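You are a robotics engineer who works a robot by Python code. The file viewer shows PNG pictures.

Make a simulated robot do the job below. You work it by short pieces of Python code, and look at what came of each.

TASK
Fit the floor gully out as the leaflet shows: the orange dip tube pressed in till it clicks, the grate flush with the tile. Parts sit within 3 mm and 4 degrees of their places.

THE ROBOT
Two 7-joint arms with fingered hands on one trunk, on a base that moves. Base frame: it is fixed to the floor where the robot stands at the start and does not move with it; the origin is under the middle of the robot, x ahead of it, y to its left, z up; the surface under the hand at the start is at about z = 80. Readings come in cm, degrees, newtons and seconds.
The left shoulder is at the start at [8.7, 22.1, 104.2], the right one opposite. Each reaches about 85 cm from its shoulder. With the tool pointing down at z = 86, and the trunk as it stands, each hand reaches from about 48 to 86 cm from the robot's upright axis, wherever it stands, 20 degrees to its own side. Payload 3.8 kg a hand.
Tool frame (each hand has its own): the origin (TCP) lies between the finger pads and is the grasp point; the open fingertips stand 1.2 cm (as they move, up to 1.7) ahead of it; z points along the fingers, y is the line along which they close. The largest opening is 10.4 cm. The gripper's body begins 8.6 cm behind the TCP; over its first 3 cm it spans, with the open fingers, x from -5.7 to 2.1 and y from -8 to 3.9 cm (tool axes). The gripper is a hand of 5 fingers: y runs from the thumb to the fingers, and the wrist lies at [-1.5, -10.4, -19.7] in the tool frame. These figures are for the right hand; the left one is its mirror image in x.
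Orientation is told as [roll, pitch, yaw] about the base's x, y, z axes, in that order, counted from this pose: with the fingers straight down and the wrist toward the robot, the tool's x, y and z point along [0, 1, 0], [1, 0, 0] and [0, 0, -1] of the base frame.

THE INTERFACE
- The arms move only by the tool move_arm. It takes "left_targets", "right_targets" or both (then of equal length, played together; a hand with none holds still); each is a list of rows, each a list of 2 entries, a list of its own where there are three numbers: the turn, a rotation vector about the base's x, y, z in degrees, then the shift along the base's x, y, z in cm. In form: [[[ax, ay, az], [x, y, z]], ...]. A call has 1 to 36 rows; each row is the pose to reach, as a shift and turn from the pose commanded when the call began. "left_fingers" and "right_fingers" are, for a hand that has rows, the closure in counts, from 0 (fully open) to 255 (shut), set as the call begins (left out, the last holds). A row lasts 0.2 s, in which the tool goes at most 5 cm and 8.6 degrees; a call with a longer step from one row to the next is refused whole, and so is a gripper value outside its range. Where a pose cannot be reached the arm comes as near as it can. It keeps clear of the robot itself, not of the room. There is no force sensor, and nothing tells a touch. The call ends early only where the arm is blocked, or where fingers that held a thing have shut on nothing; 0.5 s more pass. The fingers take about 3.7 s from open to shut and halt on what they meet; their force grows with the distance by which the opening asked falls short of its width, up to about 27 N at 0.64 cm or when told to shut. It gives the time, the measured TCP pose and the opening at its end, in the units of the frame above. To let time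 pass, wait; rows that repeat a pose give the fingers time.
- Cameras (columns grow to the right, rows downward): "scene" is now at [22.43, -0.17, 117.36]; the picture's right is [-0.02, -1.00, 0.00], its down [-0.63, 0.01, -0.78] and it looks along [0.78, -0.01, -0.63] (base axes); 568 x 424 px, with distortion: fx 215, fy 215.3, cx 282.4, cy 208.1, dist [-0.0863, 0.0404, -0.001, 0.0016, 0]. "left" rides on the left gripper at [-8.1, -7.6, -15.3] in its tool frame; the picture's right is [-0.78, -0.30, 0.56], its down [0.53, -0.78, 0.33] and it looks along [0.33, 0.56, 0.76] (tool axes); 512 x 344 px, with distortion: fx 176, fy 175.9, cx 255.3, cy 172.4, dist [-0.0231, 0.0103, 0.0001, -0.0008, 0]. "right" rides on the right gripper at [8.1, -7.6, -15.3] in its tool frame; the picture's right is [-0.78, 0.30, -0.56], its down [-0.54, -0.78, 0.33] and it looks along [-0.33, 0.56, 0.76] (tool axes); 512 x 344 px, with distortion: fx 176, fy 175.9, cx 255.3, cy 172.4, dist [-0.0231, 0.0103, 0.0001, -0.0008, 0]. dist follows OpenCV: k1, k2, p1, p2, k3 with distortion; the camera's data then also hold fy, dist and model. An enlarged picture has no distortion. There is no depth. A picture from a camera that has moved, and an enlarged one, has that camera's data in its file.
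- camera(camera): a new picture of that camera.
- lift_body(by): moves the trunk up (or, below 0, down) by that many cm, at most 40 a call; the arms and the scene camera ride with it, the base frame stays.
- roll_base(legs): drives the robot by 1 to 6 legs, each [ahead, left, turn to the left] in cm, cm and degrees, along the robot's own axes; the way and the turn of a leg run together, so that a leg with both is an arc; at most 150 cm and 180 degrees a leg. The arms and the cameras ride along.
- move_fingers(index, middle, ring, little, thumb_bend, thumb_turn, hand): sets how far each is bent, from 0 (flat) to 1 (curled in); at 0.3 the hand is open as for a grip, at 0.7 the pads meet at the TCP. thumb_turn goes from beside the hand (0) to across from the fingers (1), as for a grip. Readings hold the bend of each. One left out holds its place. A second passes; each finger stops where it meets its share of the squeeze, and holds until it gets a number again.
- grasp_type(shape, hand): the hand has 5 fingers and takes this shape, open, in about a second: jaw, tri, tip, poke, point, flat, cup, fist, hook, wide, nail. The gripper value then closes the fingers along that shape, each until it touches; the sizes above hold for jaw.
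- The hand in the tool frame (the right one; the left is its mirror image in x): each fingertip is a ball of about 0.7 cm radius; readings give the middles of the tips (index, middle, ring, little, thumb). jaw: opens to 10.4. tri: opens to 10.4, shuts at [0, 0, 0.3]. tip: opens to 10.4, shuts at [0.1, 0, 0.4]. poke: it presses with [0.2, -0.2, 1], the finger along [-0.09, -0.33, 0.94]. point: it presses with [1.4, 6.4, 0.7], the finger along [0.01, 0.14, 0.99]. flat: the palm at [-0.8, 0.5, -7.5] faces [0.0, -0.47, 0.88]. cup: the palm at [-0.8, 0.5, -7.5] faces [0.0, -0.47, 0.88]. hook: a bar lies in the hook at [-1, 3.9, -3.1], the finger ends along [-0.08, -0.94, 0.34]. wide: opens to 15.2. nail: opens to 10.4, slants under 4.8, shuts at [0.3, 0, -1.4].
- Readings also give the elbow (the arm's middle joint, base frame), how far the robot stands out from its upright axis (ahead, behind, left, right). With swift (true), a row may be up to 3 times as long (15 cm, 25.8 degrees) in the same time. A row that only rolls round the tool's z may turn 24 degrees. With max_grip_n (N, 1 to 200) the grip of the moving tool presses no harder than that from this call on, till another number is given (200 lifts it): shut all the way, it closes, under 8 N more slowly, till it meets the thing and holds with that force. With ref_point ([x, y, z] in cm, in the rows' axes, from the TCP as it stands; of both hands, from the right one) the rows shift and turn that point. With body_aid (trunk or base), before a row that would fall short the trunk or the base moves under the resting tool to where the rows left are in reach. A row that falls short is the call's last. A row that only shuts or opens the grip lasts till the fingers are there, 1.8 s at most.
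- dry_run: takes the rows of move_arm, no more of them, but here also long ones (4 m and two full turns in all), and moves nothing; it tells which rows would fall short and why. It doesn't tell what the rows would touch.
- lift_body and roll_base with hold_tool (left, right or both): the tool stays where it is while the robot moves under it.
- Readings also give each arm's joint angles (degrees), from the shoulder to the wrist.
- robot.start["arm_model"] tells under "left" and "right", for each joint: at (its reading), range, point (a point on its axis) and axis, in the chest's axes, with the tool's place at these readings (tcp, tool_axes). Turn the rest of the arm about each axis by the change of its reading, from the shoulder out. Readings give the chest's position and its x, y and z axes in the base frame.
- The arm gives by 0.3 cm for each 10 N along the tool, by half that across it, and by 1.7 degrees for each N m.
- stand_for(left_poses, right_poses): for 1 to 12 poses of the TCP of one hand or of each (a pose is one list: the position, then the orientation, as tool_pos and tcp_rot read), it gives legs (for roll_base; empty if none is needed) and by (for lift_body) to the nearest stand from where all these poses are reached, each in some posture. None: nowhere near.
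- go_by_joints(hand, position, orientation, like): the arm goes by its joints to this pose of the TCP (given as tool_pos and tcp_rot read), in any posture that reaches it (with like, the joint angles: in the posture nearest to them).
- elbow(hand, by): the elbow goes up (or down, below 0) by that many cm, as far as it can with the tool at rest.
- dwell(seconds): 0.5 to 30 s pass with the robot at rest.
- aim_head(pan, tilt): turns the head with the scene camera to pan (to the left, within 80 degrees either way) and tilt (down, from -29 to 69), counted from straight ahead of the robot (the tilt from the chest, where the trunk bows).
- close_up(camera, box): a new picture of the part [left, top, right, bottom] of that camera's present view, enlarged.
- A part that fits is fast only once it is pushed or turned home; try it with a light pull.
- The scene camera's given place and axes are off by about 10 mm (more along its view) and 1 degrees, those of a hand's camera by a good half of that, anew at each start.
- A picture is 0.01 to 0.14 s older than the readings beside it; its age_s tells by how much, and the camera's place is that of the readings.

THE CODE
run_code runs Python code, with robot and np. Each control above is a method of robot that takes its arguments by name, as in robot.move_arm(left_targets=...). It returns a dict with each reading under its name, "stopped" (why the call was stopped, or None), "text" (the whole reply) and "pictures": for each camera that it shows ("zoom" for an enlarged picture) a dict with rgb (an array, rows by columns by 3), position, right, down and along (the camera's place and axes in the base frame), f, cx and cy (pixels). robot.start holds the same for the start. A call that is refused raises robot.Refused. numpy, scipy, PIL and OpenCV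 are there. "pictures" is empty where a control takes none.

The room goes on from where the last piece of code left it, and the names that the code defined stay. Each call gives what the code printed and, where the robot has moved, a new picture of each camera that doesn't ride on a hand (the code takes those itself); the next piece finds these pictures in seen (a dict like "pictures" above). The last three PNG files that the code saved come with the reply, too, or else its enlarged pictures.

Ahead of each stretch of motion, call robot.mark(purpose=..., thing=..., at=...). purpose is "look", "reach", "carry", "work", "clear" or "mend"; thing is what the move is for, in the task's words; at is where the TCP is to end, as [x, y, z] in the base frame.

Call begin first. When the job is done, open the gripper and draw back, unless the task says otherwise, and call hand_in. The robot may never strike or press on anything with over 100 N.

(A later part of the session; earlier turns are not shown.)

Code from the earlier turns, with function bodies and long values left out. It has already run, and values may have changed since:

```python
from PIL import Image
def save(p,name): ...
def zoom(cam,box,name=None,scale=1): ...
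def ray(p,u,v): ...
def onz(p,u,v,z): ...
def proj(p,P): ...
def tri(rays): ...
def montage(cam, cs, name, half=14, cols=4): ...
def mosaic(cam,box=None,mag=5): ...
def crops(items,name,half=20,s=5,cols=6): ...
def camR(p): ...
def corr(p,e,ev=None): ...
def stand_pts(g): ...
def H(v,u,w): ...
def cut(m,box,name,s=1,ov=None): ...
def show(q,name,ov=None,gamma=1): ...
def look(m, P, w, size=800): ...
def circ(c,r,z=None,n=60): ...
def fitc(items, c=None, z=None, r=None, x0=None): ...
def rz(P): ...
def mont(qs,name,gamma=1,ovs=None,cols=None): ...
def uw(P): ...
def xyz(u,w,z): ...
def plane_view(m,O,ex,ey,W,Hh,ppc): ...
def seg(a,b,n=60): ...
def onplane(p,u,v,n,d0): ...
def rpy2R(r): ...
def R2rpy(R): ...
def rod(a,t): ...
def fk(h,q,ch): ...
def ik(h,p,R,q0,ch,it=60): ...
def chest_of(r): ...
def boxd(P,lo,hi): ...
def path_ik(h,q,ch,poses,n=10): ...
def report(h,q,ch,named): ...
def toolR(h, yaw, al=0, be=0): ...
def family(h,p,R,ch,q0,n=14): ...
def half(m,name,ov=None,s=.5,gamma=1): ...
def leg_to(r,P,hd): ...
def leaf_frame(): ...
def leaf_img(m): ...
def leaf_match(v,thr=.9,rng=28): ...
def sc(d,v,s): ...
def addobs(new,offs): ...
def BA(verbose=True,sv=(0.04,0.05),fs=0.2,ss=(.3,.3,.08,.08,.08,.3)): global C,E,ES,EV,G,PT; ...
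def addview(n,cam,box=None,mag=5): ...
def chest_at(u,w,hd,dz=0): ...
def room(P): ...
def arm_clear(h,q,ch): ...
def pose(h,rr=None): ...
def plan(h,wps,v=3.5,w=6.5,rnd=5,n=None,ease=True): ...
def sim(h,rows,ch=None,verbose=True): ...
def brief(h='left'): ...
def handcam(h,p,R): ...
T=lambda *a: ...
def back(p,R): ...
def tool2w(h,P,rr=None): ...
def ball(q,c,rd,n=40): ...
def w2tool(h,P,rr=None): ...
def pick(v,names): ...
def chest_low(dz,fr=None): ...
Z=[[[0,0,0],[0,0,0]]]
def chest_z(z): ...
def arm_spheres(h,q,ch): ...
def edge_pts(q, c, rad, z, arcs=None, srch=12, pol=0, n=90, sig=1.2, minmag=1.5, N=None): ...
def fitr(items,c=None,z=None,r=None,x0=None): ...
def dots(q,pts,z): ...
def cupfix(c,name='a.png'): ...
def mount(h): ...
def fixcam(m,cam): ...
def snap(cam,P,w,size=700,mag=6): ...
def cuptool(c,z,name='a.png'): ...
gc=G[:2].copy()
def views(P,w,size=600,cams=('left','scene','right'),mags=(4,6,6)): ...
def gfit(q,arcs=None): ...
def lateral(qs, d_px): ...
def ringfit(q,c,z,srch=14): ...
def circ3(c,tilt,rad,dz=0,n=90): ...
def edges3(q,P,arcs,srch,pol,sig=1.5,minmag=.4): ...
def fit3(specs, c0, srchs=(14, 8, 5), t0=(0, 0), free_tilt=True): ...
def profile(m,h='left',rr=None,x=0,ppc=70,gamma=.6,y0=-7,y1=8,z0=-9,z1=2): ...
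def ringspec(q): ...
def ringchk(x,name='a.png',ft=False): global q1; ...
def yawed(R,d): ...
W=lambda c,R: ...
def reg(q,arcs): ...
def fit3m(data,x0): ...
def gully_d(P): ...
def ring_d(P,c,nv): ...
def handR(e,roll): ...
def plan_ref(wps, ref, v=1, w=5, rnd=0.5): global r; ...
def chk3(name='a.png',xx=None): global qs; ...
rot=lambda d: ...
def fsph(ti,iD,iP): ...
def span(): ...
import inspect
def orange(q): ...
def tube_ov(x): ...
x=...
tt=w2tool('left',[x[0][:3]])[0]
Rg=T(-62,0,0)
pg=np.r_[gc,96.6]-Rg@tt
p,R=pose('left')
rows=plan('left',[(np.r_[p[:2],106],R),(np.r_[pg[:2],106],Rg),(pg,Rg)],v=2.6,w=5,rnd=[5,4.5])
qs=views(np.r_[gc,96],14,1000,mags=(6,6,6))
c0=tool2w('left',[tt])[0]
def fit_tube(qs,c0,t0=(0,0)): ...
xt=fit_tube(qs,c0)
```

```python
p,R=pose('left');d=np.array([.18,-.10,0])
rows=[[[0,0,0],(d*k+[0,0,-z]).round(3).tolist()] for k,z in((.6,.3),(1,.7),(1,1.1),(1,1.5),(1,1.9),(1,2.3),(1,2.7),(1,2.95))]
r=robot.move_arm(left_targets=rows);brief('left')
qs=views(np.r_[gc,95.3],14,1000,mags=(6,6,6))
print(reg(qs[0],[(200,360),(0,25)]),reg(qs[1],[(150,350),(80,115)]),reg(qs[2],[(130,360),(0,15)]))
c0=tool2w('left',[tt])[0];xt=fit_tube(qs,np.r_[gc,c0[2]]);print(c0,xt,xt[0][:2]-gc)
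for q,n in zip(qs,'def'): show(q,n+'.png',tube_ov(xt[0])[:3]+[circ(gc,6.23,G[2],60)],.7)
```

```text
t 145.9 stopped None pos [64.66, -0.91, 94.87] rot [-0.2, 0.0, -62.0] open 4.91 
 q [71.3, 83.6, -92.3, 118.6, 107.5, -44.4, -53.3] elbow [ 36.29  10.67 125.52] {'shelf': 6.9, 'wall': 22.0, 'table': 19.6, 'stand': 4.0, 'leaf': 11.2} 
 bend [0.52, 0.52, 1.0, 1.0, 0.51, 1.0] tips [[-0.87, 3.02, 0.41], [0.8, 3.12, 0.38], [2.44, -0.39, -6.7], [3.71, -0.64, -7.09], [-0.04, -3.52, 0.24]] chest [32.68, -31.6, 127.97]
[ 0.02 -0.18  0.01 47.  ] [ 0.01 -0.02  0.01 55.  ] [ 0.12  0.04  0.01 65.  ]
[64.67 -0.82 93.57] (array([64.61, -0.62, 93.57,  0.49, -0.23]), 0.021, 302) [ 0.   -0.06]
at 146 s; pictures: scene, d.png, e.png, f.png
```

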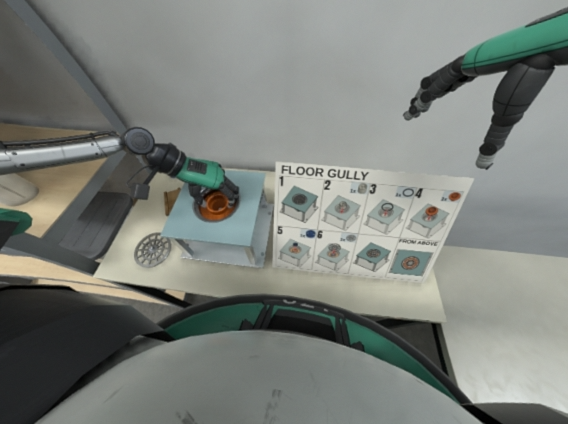

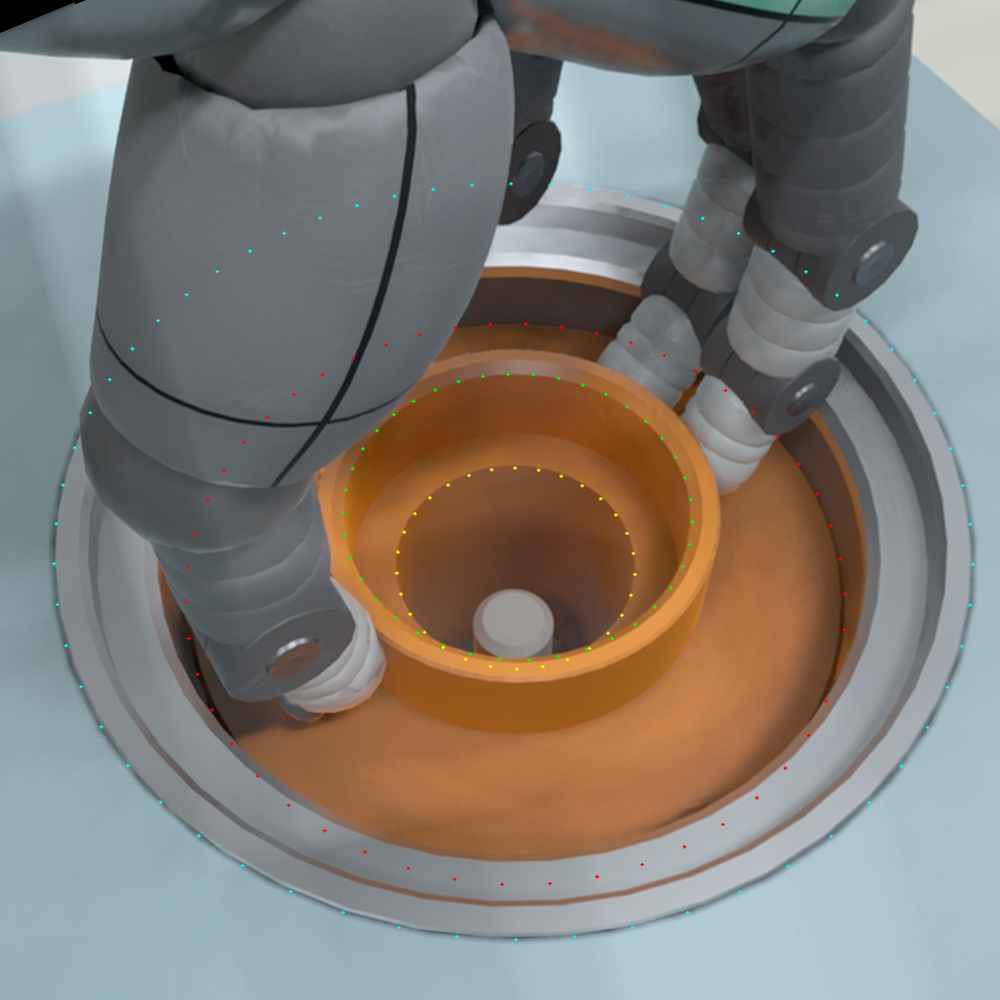

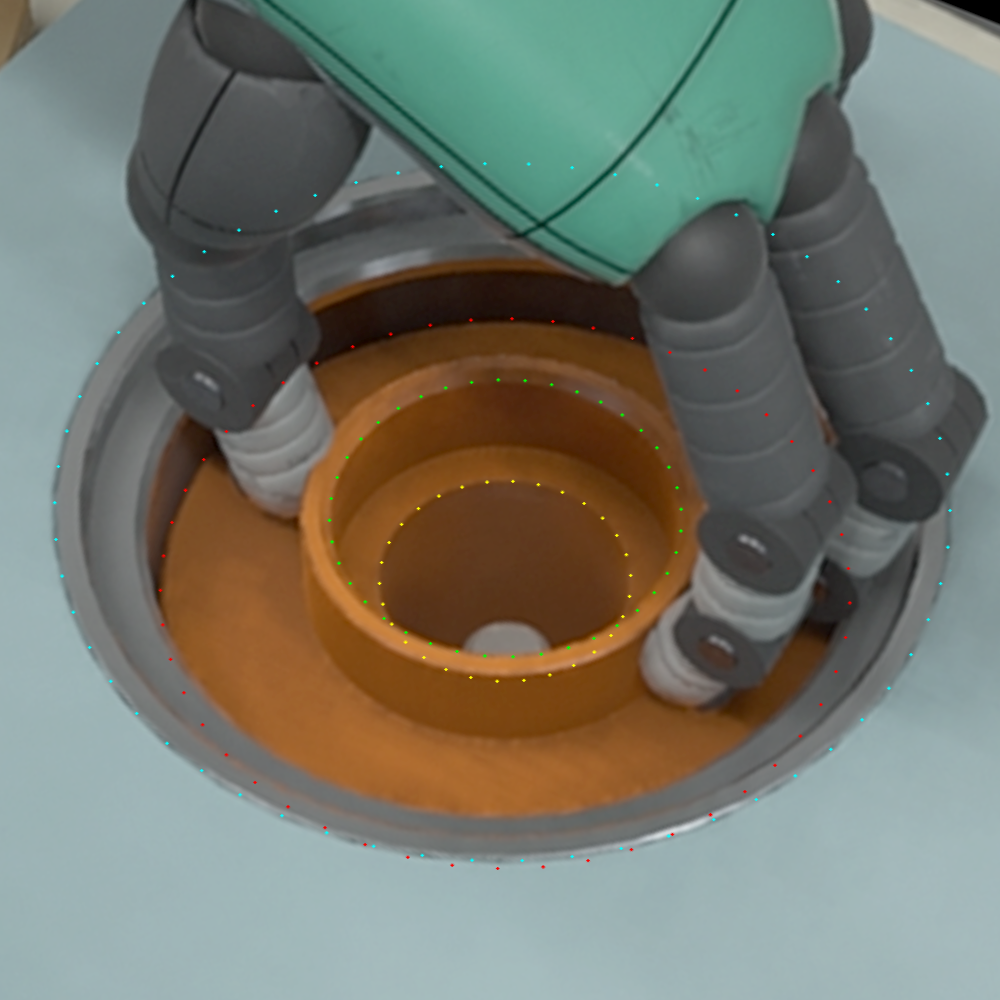

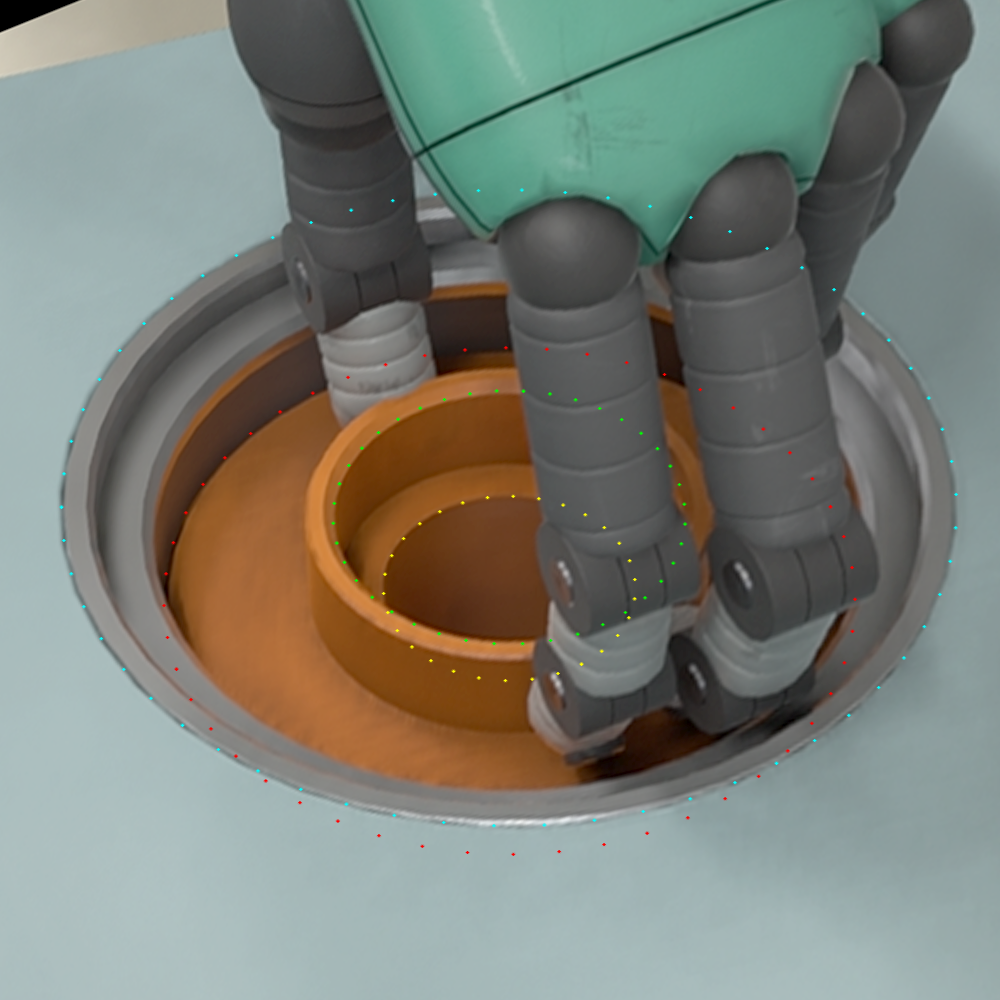

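```python
p,R=pose('left')
r=robot.move_arm(left_targets=[[[0,0,0],(-R[:,1]*.06+[0,0,-.15]).round(3).tolist()]],left_fingers=112);brief('left')
qs=views(np.r_[gc,95.3],14,1000,mags=(6,6,6))
print(reg(qs[0],[(200,360),(0,25)]),reg(qs[1],[(150,350),(80,115)]),reg(qs[2],[(130,360),(0,15)]))
xt=fit_tube(qs,np.r_[gc,92.3]);xt=fit_tube(qs,xt[0]);print(xt,xt[0][:2]-gc)
for q,n in zip(qs,'def'): show(q,n+'.png',tube_ov(xt[0])[:3]+[circ(gc,6.23,G[2],60)],.7)
```

```text
t 146.6 stopped None pos [64.69, -0.67, 94.73] rot [-0.1, 0.0, -62.0] open 5.31 
 q [71.1, 83.7, -92.4, 118.5, 107.7, -44.3, -53.7] elbow [ 36.29  10.67 125.52] {'shelf': 7.0, 'wall': 22.1, 'table': 19.4, 'stand': 3.8, 'leaf': 11.3} 
 bend [0.5, 0.51, 1.0, 1.0, 0.49, 1.0] tips [[-0.92, 3.25, 0.41], [0.82, 3.18, 0.4], [2.44, -0.39, -6.7], [3.71, -0.64, -7.09], [0.0, -3.65, 0.33]] chest [32.65, -31.59, 127.97]
[ 0.13 -0.11  0.01 46.  ] [ 0.03  0.    0.01 52.  ] [ 0.16  0.09  0.01 65.  ]
(array([64.61, -0.55, 92.3 ,  0.23, -0.25]), 0.024, 289) [-0.    0.01]
at 147 s; pictures: scene, d.png, e.png, f.png
```

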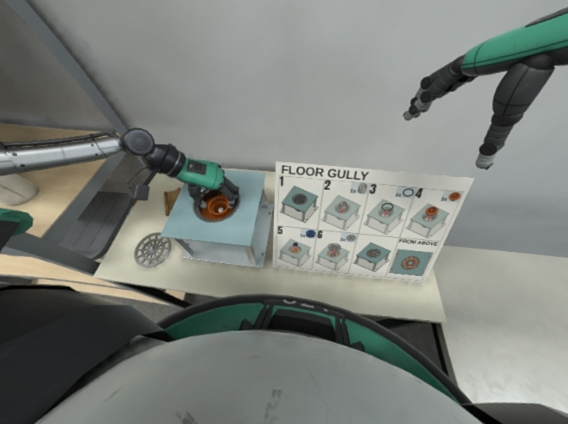

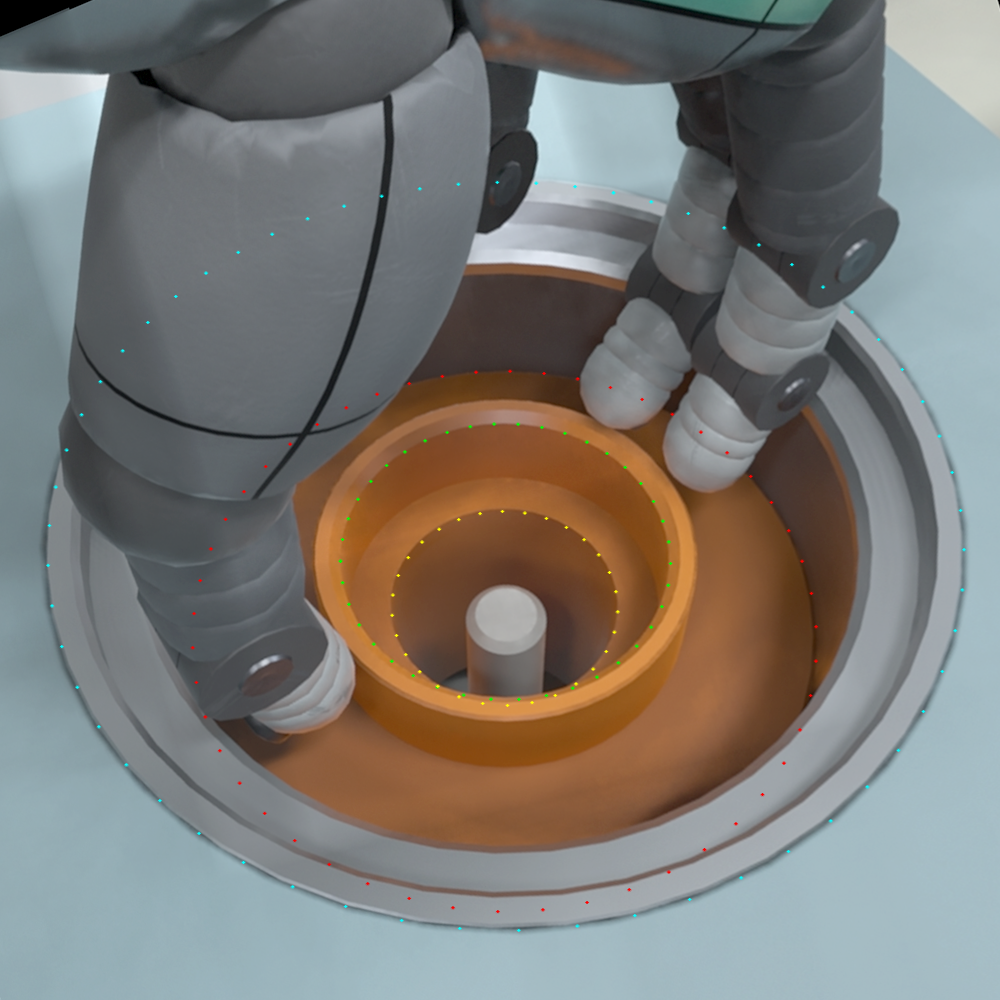

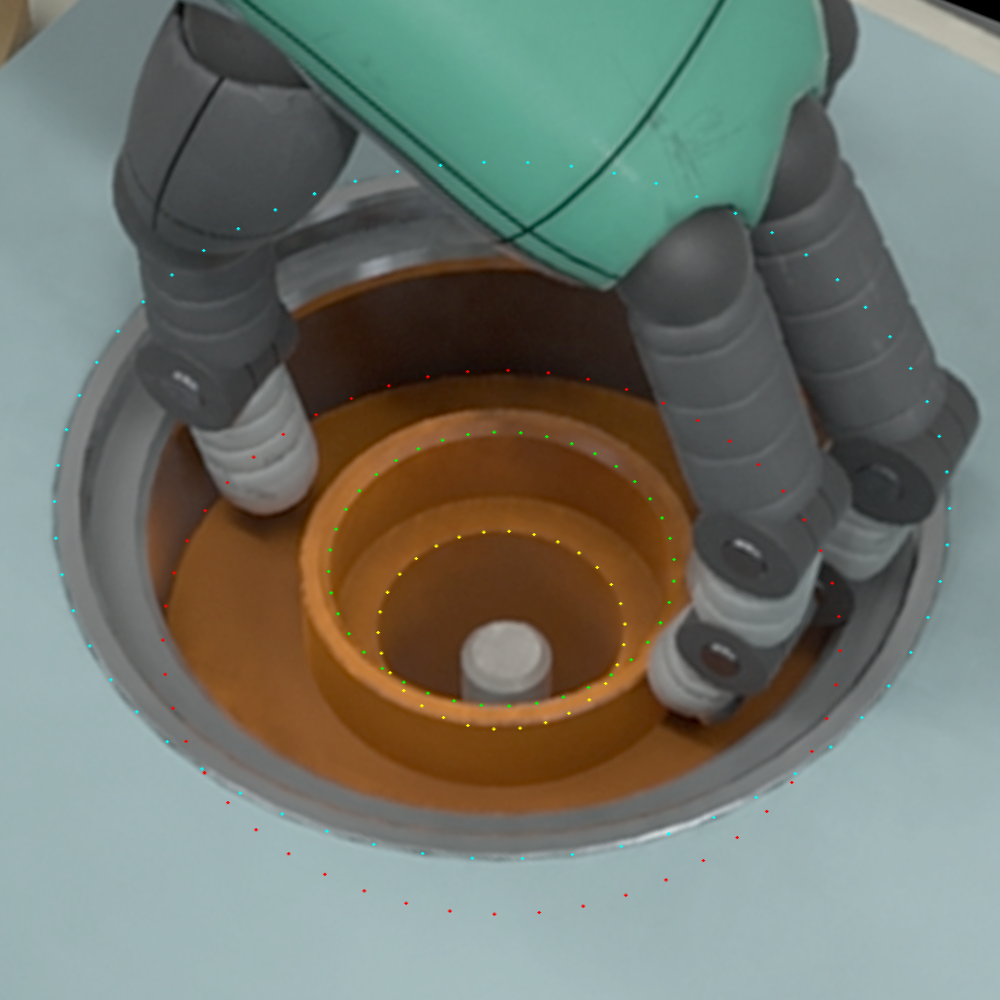

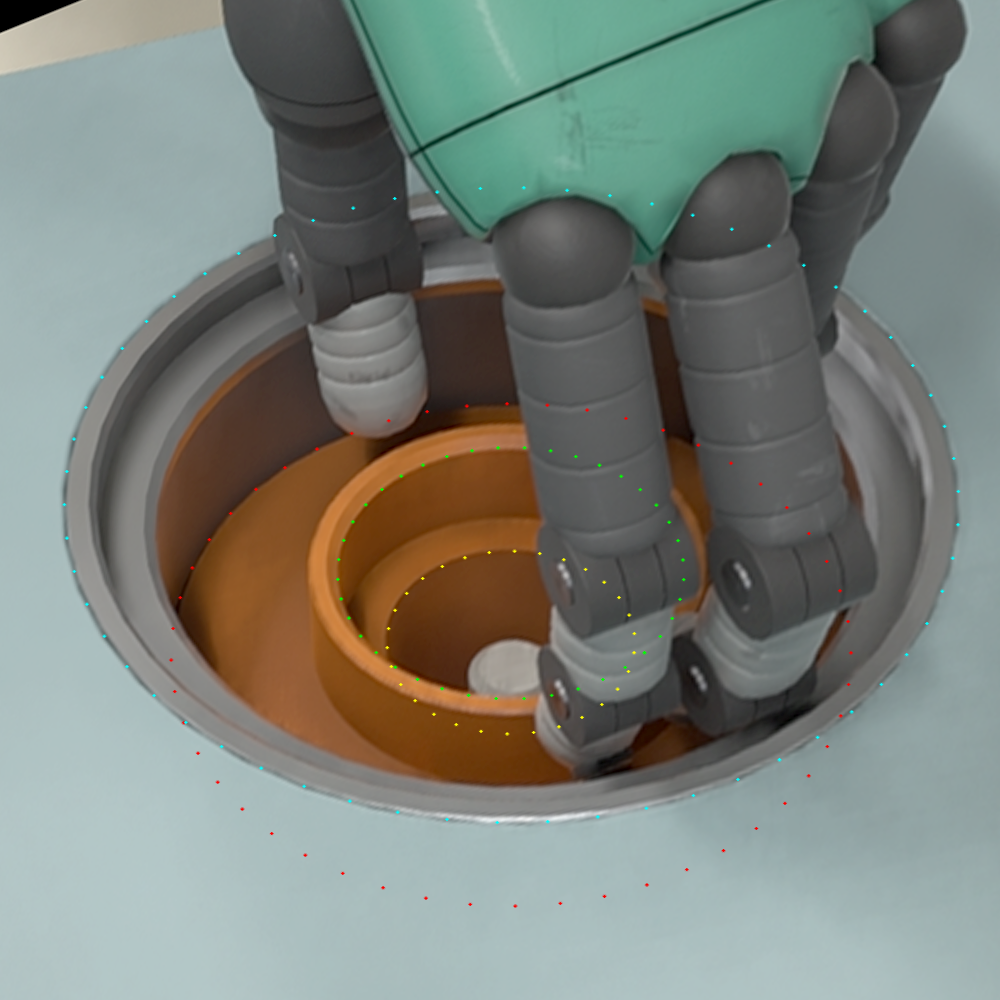

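```python
xt0=xt[0].copy();qs0=qs
robot.mark(purpose='reach',thing='orange dip tube',at=[gc[0],gc[1],93.6])
p,R=pose('left')
r=robot.move_arm(left_targets=plan('left',[(np.r_[p[:2],97.6],R)],v=1.6))
r=robot.grasp_type(shape='tip',hand='left')
r=robot.move_arm(left_targets=[[[0,0,0],[0,0,-z]] for z in(.05,.15,.3,.6,1.0,1.5,1.9,2.2)],left_fingers=108);brief('left')
qs=views(np.r_[gc,95.3],14,1000,mags=(6,6,6))
print(reg(qs[0],[(200,360),(0,25)]),reg(qs[1],[(150,350),(80,115)]),reg(qs[2],[(130,360),(0,15)]))
xt=fit_tube(qs,xt0);print(xt,xt[0][:2]-gc)
tips=tool2w('left',r['left_fingertips']);print(tips)
for q,n in zip(qs,'def'): show(q,n+'.png',[tips],.7)
```

```text
t 151.9 stopped None pos [64.68, -0.61, 95.46] rot [-0.2, -0.1, -62.1] open 6.15 
 q [70.8, 84.1, -90.9, 119.1, 107.7, -45.3, -53.0] elbow [ 36.29  10.62 125.8 ] {'shelf': 7.0, 'wall': 22.1, 'table': 20.1, 'stand': 4.6, 'leaf': 11.3} 
 bend [0.47, 0.93, 0.95, 0.96, 0.46, 1.0] tips [[0.0, 3.73, 0.45], [0.93, -0.36, -4.69], [2.53, -0.68, -5.43], [3.57, -0.79, -6.08], [-0.03, -3.77, 0.34]] chest [32.67, -31.61, 127.97]
[ 0.09  0.    0.01 46.  ] [ 0.02 -0.02  0.01 57.  ] [ 0.16  0.1   0.01 65.  ]
(array([64.6 , -0.56, 92.32,  0.43,  0.11]), 0.019, 291) [-0.01 -0.  ]
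[[ 66.42  -3.91  95.02]
 [ 65.34   0.16 100.15]
 [ 66.61   1.19 100.88]
 [ 67.48   1.78 101.53]
 [ 62.89   2.71  95.11]]
at 152 s; pictures: scene, d.png, e.png, f.png
```

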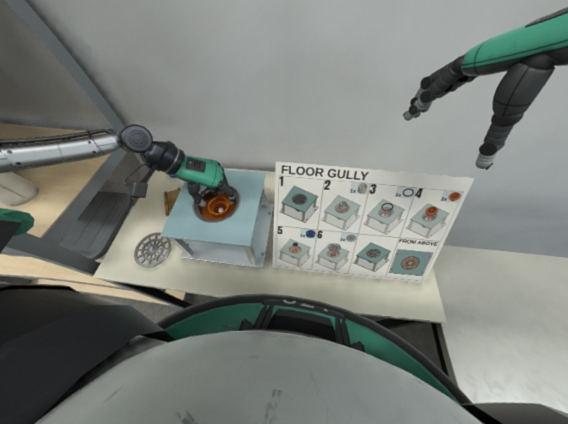

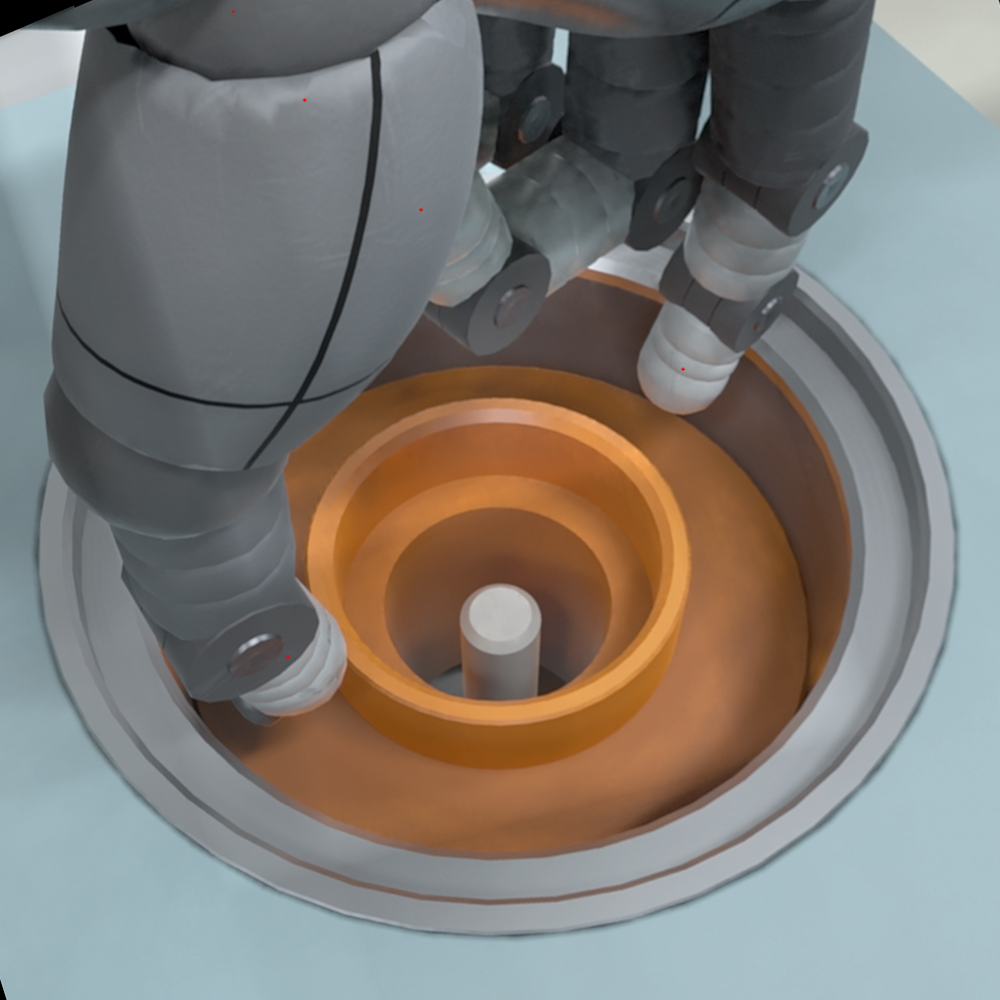

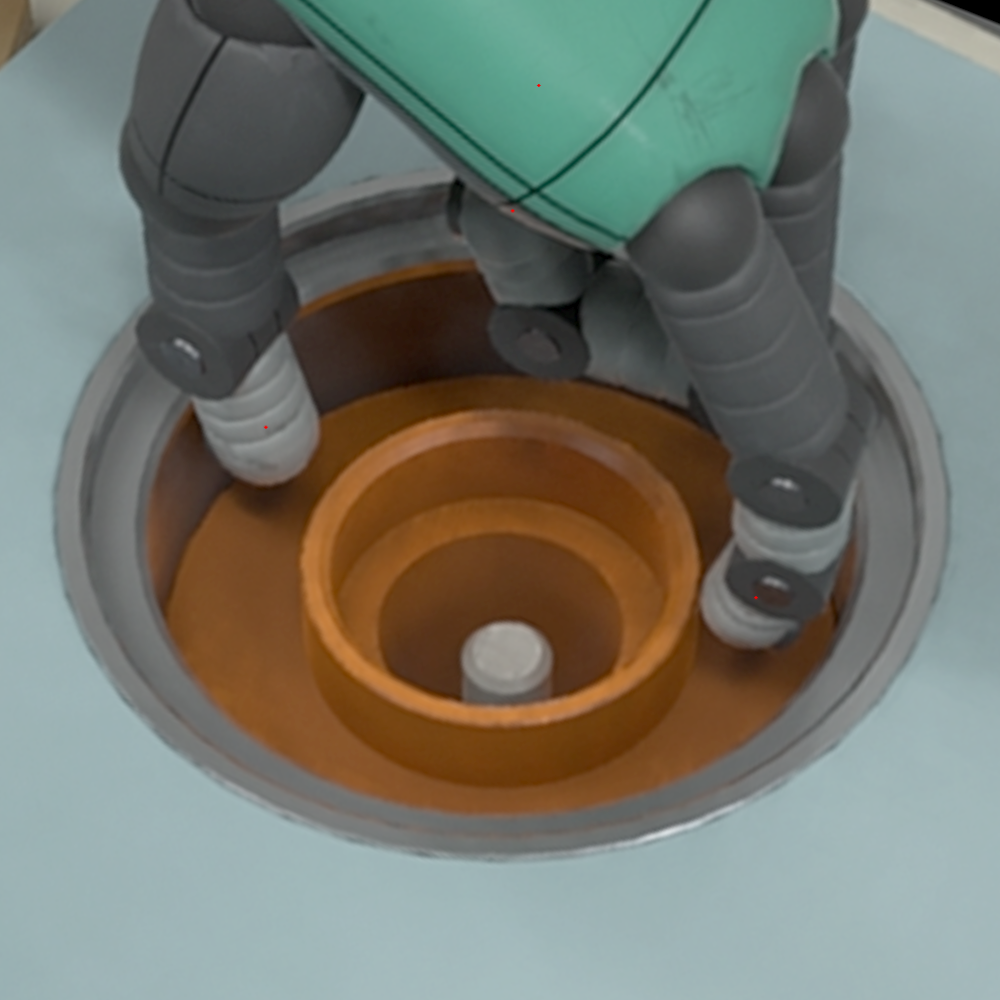

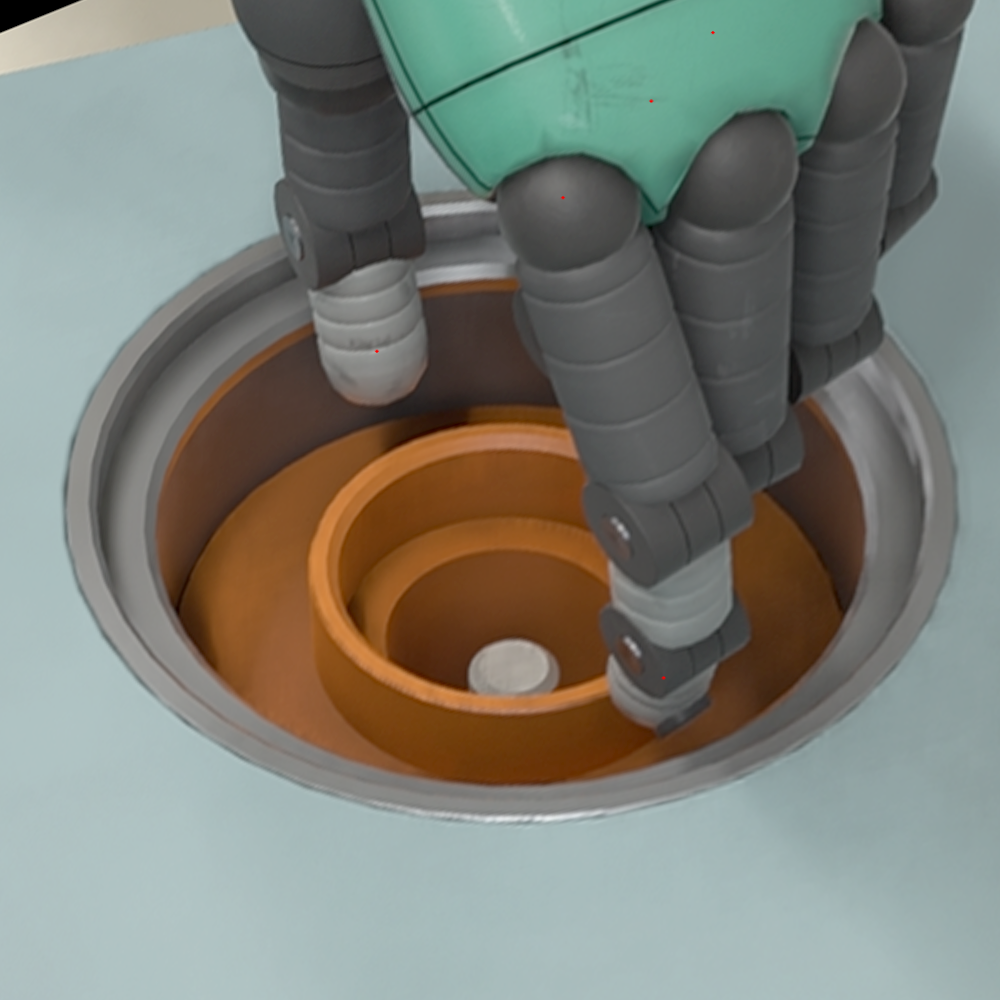

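```python
p,R=pose('left')
for nm,o in(('idx DIP pin',[(qs[1],771,588),(qs[2],630,653),(qs[0],768,315)]),('idx PIP pin',[(qs[1],785,490),(qs[2],619,535),(qs[0],829,190)]),('thumb IP',[(qs[1],183,354),(qs[2],290,235),(qs[0],255,655)])):
    P,e=tri([ray(*a) for a in o]);print(nm,e,(P-np.r_[gc,p[2]])@R)
print(fitr([(q,edge_pts(q,gc,5.05,94.8,a,8,1)) for q,a in((qs[1],[(100,125)]),(qs[2],[(90,105),(130,170)]))],c=gc,z=94.8))
print(fitr([(orange(q),edge_pts(orange(q),gc,5.1,94.9,a,14,-1)) for q,a in((qs[0],[(-20,30)]),(qs[1],[(165,200)]),(qs[2],[(-20,15),(160,200)]))],c=gc,z=94.9))
```

```text
idx DIP pin [0.03, 0.03, 0.01] [-0.89  4.34 -1.1 ]
idx PIP pin [0.03, 0.01, 0.02] [-1.23  4.49 -3.6 ]
thumb IP [0.02, 0.05, 0.03] [-0.9  -4.42 -1.83]
[64.61 -0.56 94.8   5.03  0.01 19.  ]
[64.61 -0.56 94.9   4.98  0.01 50.  ]
at 152 s; pictures: none, as the robot has not moved
```

```python
def tchk(name='a.png'):
    global qs,xt
    qs=views(np.r_[gc,95.3],14,1000,mags=(6,6,6))
    print(reg(qs[0],[(200,360),(0,25)]),reg(qs[1],[(150,350)]),reg(qs[2],[(130,360),(0,15)]))
    xt=fit_tube(qs,xt[0]);print('tube',xt,'TCP',r['left_tool_pos'],r['left_tcp_rot'],r['left_fingertips'][0],r['left_fingertips'][4],r['stopped'])
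    mont([dict(q) for q in qs],name,.7,tube_ov(xt[0])[:3]);Image.open(name).resize((1950,650),Image.LANCZOS).save(name)
d=R[:,1]*.05+[0,0,93.8-p[2]]
r=robot.move_arm(left_targets=[[[0,0,0],(d*k).round(3).tolist()] for k in(.3,.6,.85,1)],left_fingers=116);print(r['left_tool_pos'],r['left_opening'])
robot.mark(purpose='work',thing='orange dip tube',at=[gc[0],gc[1],93.3])
r=robot.move_arm(left_targets=Z,left_fingers=255,max_grip_n=12);print(r['left_tool_pos'],r['left_opening'],r['left_fingertips'])
tchk('a.png')
zc=r['left_tool_pos'][2]
r=robot.move_arm(left_targets=[[[0,0,0],[0,0,-z]] for z in(.25,.5,.75,1.0)]);zc-=1;print(r['text'][:500],'cmd z',zc)
tchk('b.png')
```

```text
[64.83, -0.85, 93.87] 5.65
[64.83, -0.84, 93.86] 5.04 [[0.06, 3.18, 0.36], [0.81, -0.39, -5.17], [2.55, -0.86, -5.9], [3.63, -0.79, -6.61], [-0.02, -3.42, 0.24]]
[ 0.11  0.02  0.05 21.  ] [ 0.02  0.01  0.01 51.  ] [ 0.13  0.04  0.01 65.  ]
tube (array([64.59, -0.8 , 92.57,  0.1 , -1.01]), 0.024, 232) TCP [64.83, -0.84, 93.86] [-0.1, -0.1, -61.9] [0.06, 3.18, 0.36] [-0.02, -3.42, 0.24] None
clock: 155.4
left_tool_pos: [64.83, -0.8, 93.39]
left_tcp_rot: [0.1, -0.2, -62.0]
left_opening: 5.0
left_shape: tip
left_bend: [0.52, 1.0, 1.0, 1.0, 0.5, 1.0]
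left_fingertips: [[0.03, 3.02, 0.29], [0.96, -0.25, -5.88], [2.51, -0.55, -6.52], [3.68, -0.54, -6.97], [0.0, -3.49, 0.3]]
left_joint angles: [68.5, 82.4, -91.7, 117.1, 106.9, -42.5, -54.5]
left_elbow: [32.58, 20.28, 125.41]
right_tool_pos: [72.91, -40.28, 121.15]
right_tcp_rot: [0.1, -0.1, 50.4]
right_opening: 10.39
right_shape: jaw
right cmd z 92.86
[ 0.11 -0.11  0.01 47.  ] [ 0.03 -0.01  0.01 51.  ] [ 0.08 -0.01  0.02 65.  ]
tube (array([64.62, -0.57, 92.2 ,  0.38,  0.05]), 0.02, 274) TCP [64.83, -0.8, 93.39] [0.1, -0.2, -62.0] [0.03, 3.02, 0.29] [0.0, -3.49, 0.3] None
at 155 s; pictures: scene, a.png, b.png
```

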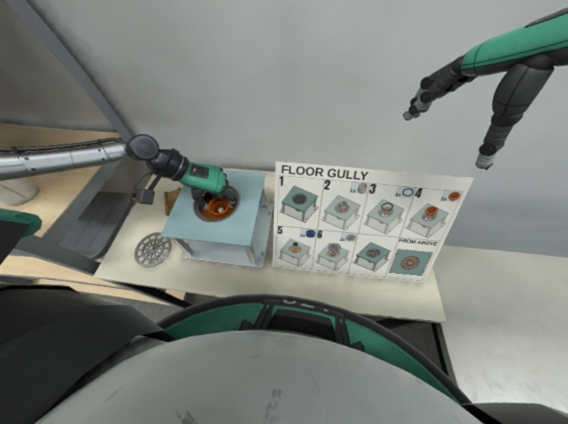

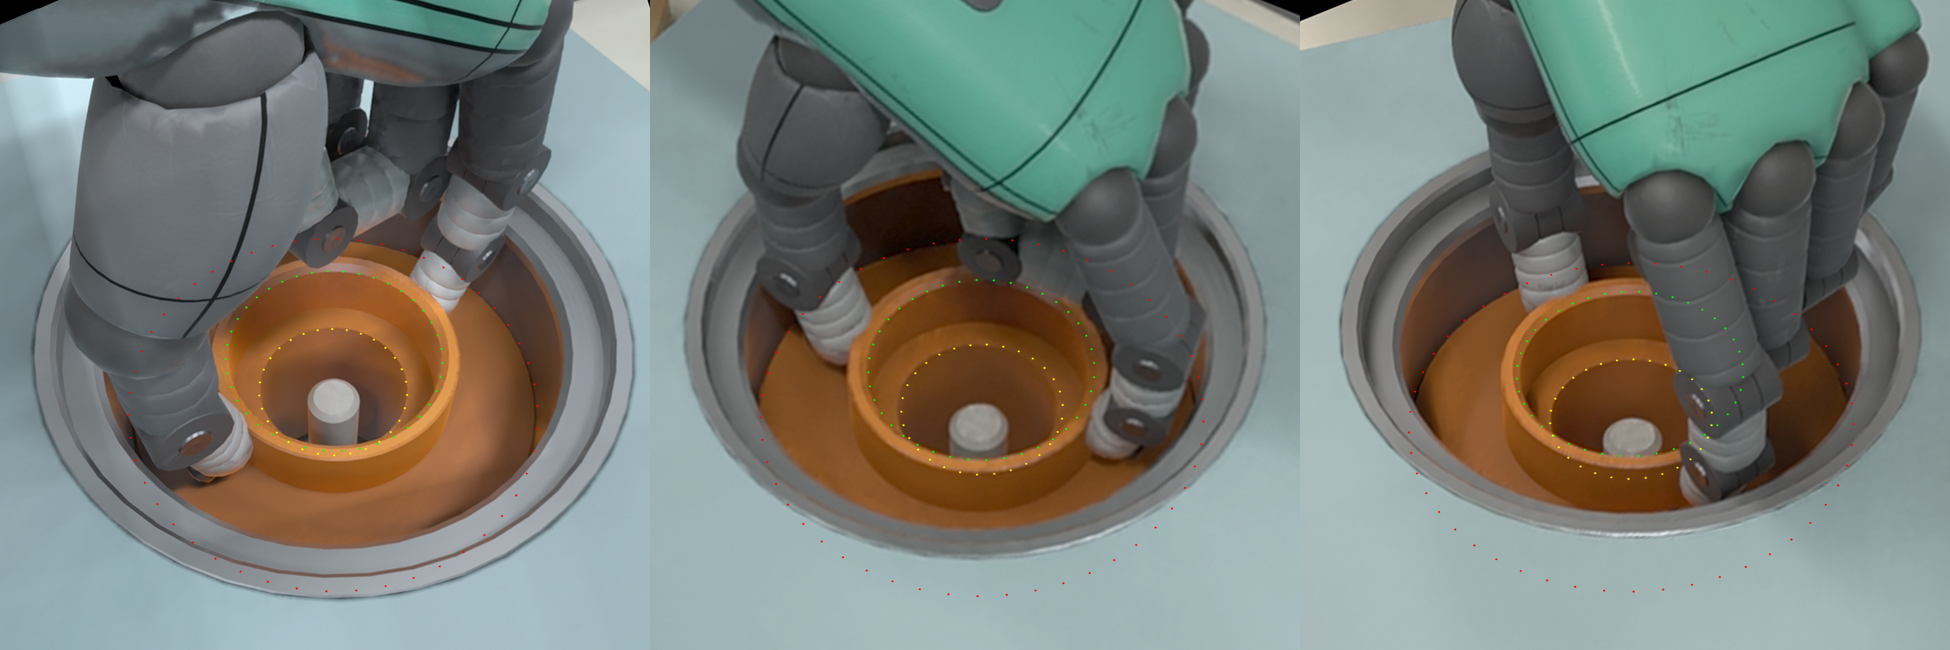

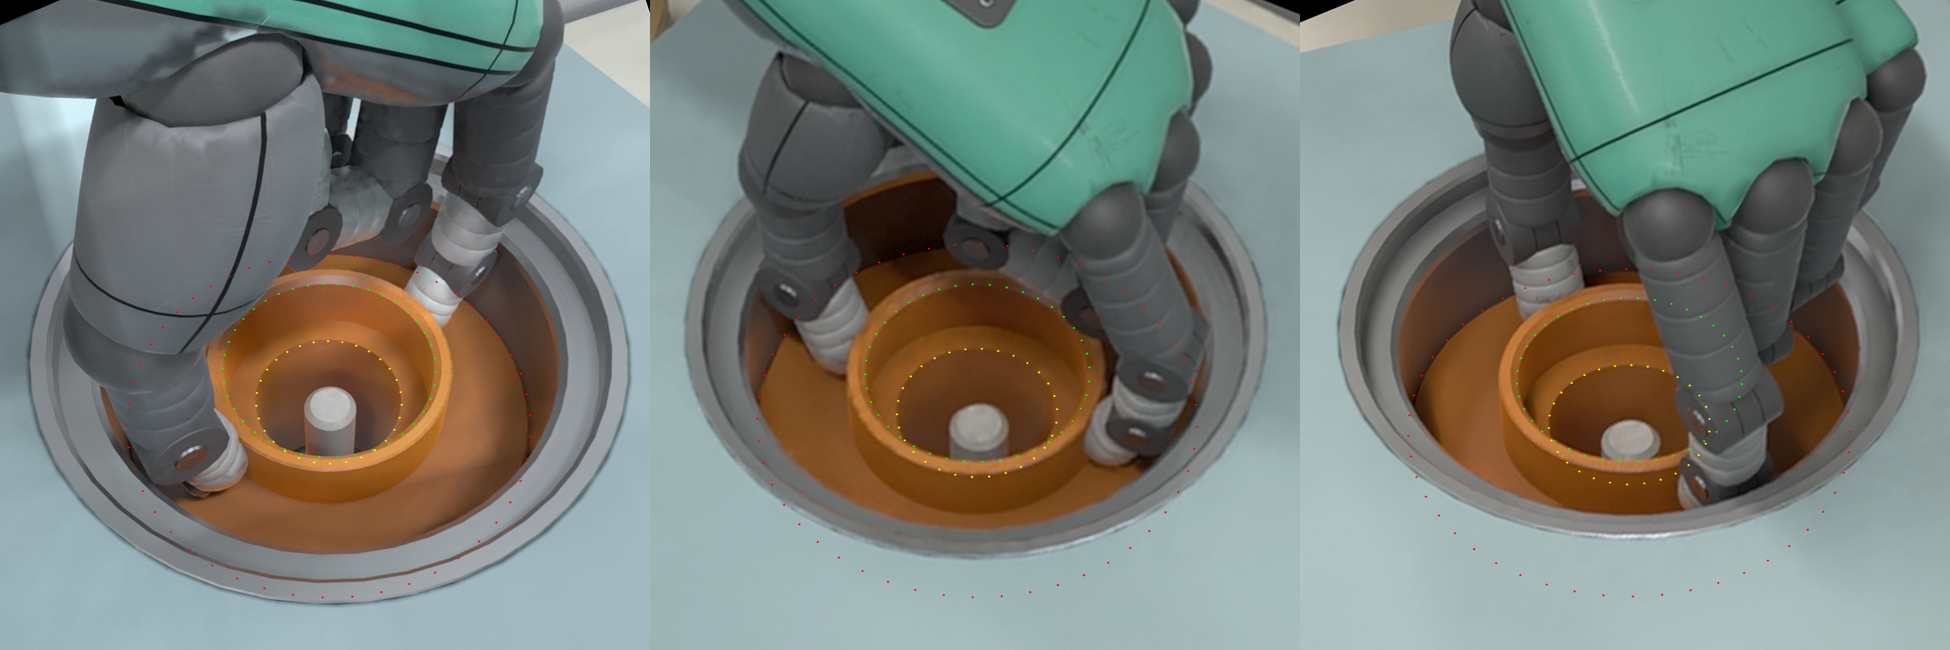

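```python
r=robot.move_arm(left_targets=[[[0,0,0],[0,0,-z]] for z in(.25,.5)]);zc-=.5;print('cmd z',zc,r['stopped'],r['left_opening']);print(r['text'][-400:])
tchk('b.png')
```

```text
cmd z 92.36 None 5.05
89.7, 83.8, -157.3]
right_elbow: [57.84, -76.3, 125.2]
left joints allow a turn about the tool's z of: [160.0, -20.0]
trunk travel left (down, up): [-35.2, 10.5]
robot x, y, heading: [34.68, -31.41, 11.5]
stands out: [43.8, 37.1, 57.2, 56.4]
chest position: [32.56, -31.78, 128.06]
chest axes: [[0.9796, 0.1989, -0.0286], [-0.1989, 0.98, 0.0007], [0.0282, 0.005, 0.9996]]
head pan, tilt: [10.1, 55.0]
[ 0.07  0.08  0.02 24.  ] [ 0.02  0.    0.01 51.  ] [ 0.16  0.11  0.02 65.  ]
tube (array([64.47, -0.76, 92.41, -1.25,  0.42]), 0.023, 239) TCP [64.75, -0.97, 93.35] [0.3, -0.2, -62.0] [0.03, 3.02, 0.29] [0.02, -3.63, 0.28] None
at 156 s; pictures: scene, b.png
```

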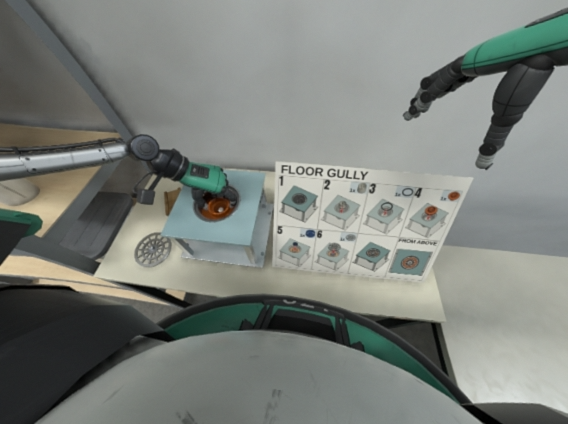

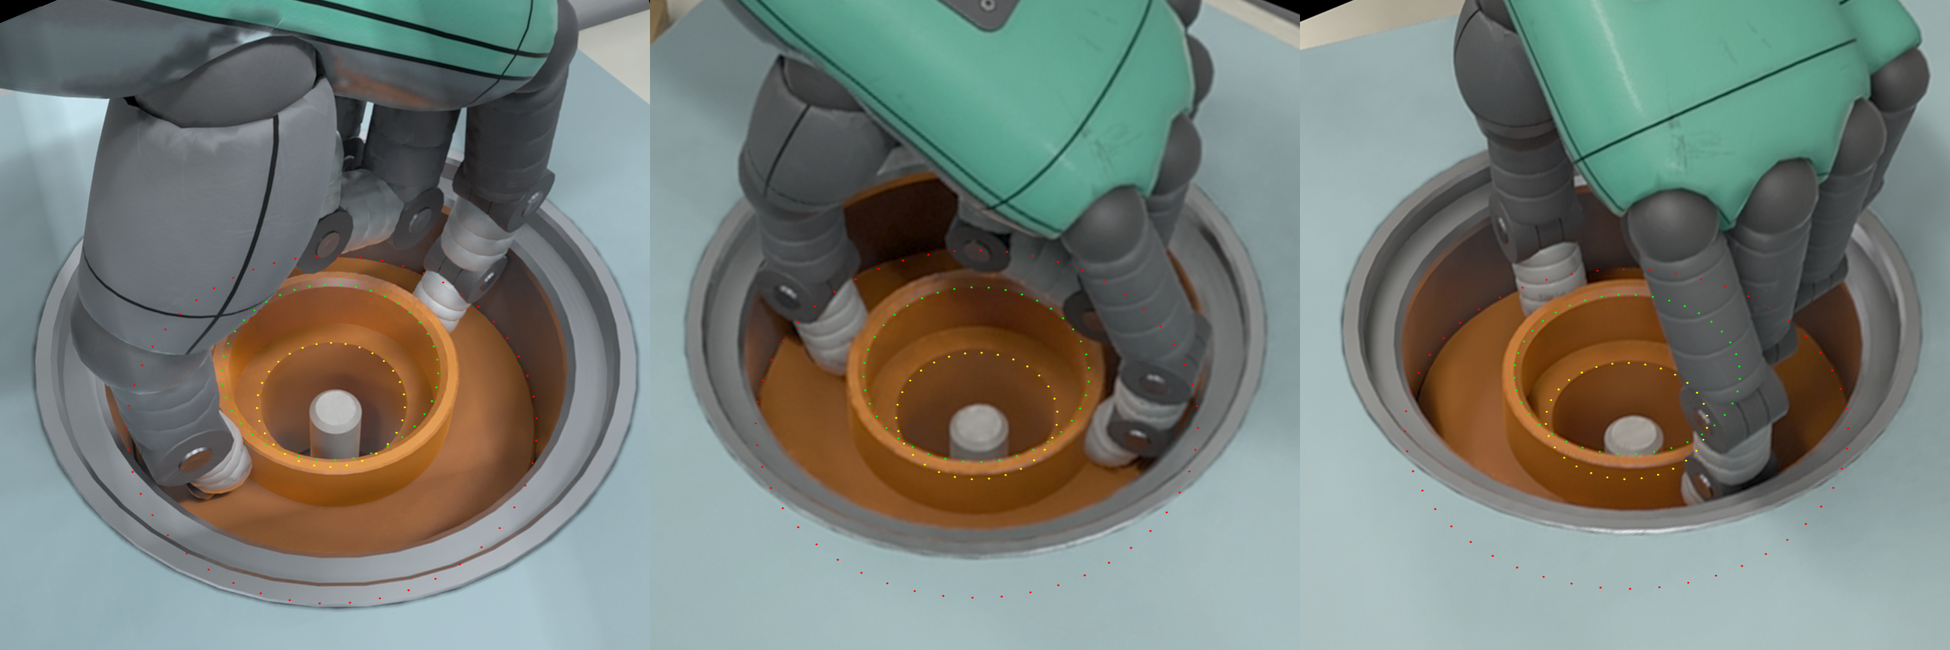

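```python
def tz(qs):
    o=[]
    for q,a in((qs[1],[(20,160)]),(qs[2],[(90,170)])):
        f=fitr([(q,edge_pts(q,gc,1.8,92.25,a,14,1,minmag=.3))],c=gc,r=1.8,x0=92.2);o.append(f[2])
    return np.round(o,3).tolist()
print(tz(qs0),tz(qs))
Image.fromarray(np.hstack([show(q[1],None,[],.7)[350:870,250:750] for q in(qs0,qs)])).resize((1900,988),Image.LANCZOS).save('a.png')
```

```text
[92.3, 92.359] [92.204, 92.216]
at 156 s; pictures: a.png
```

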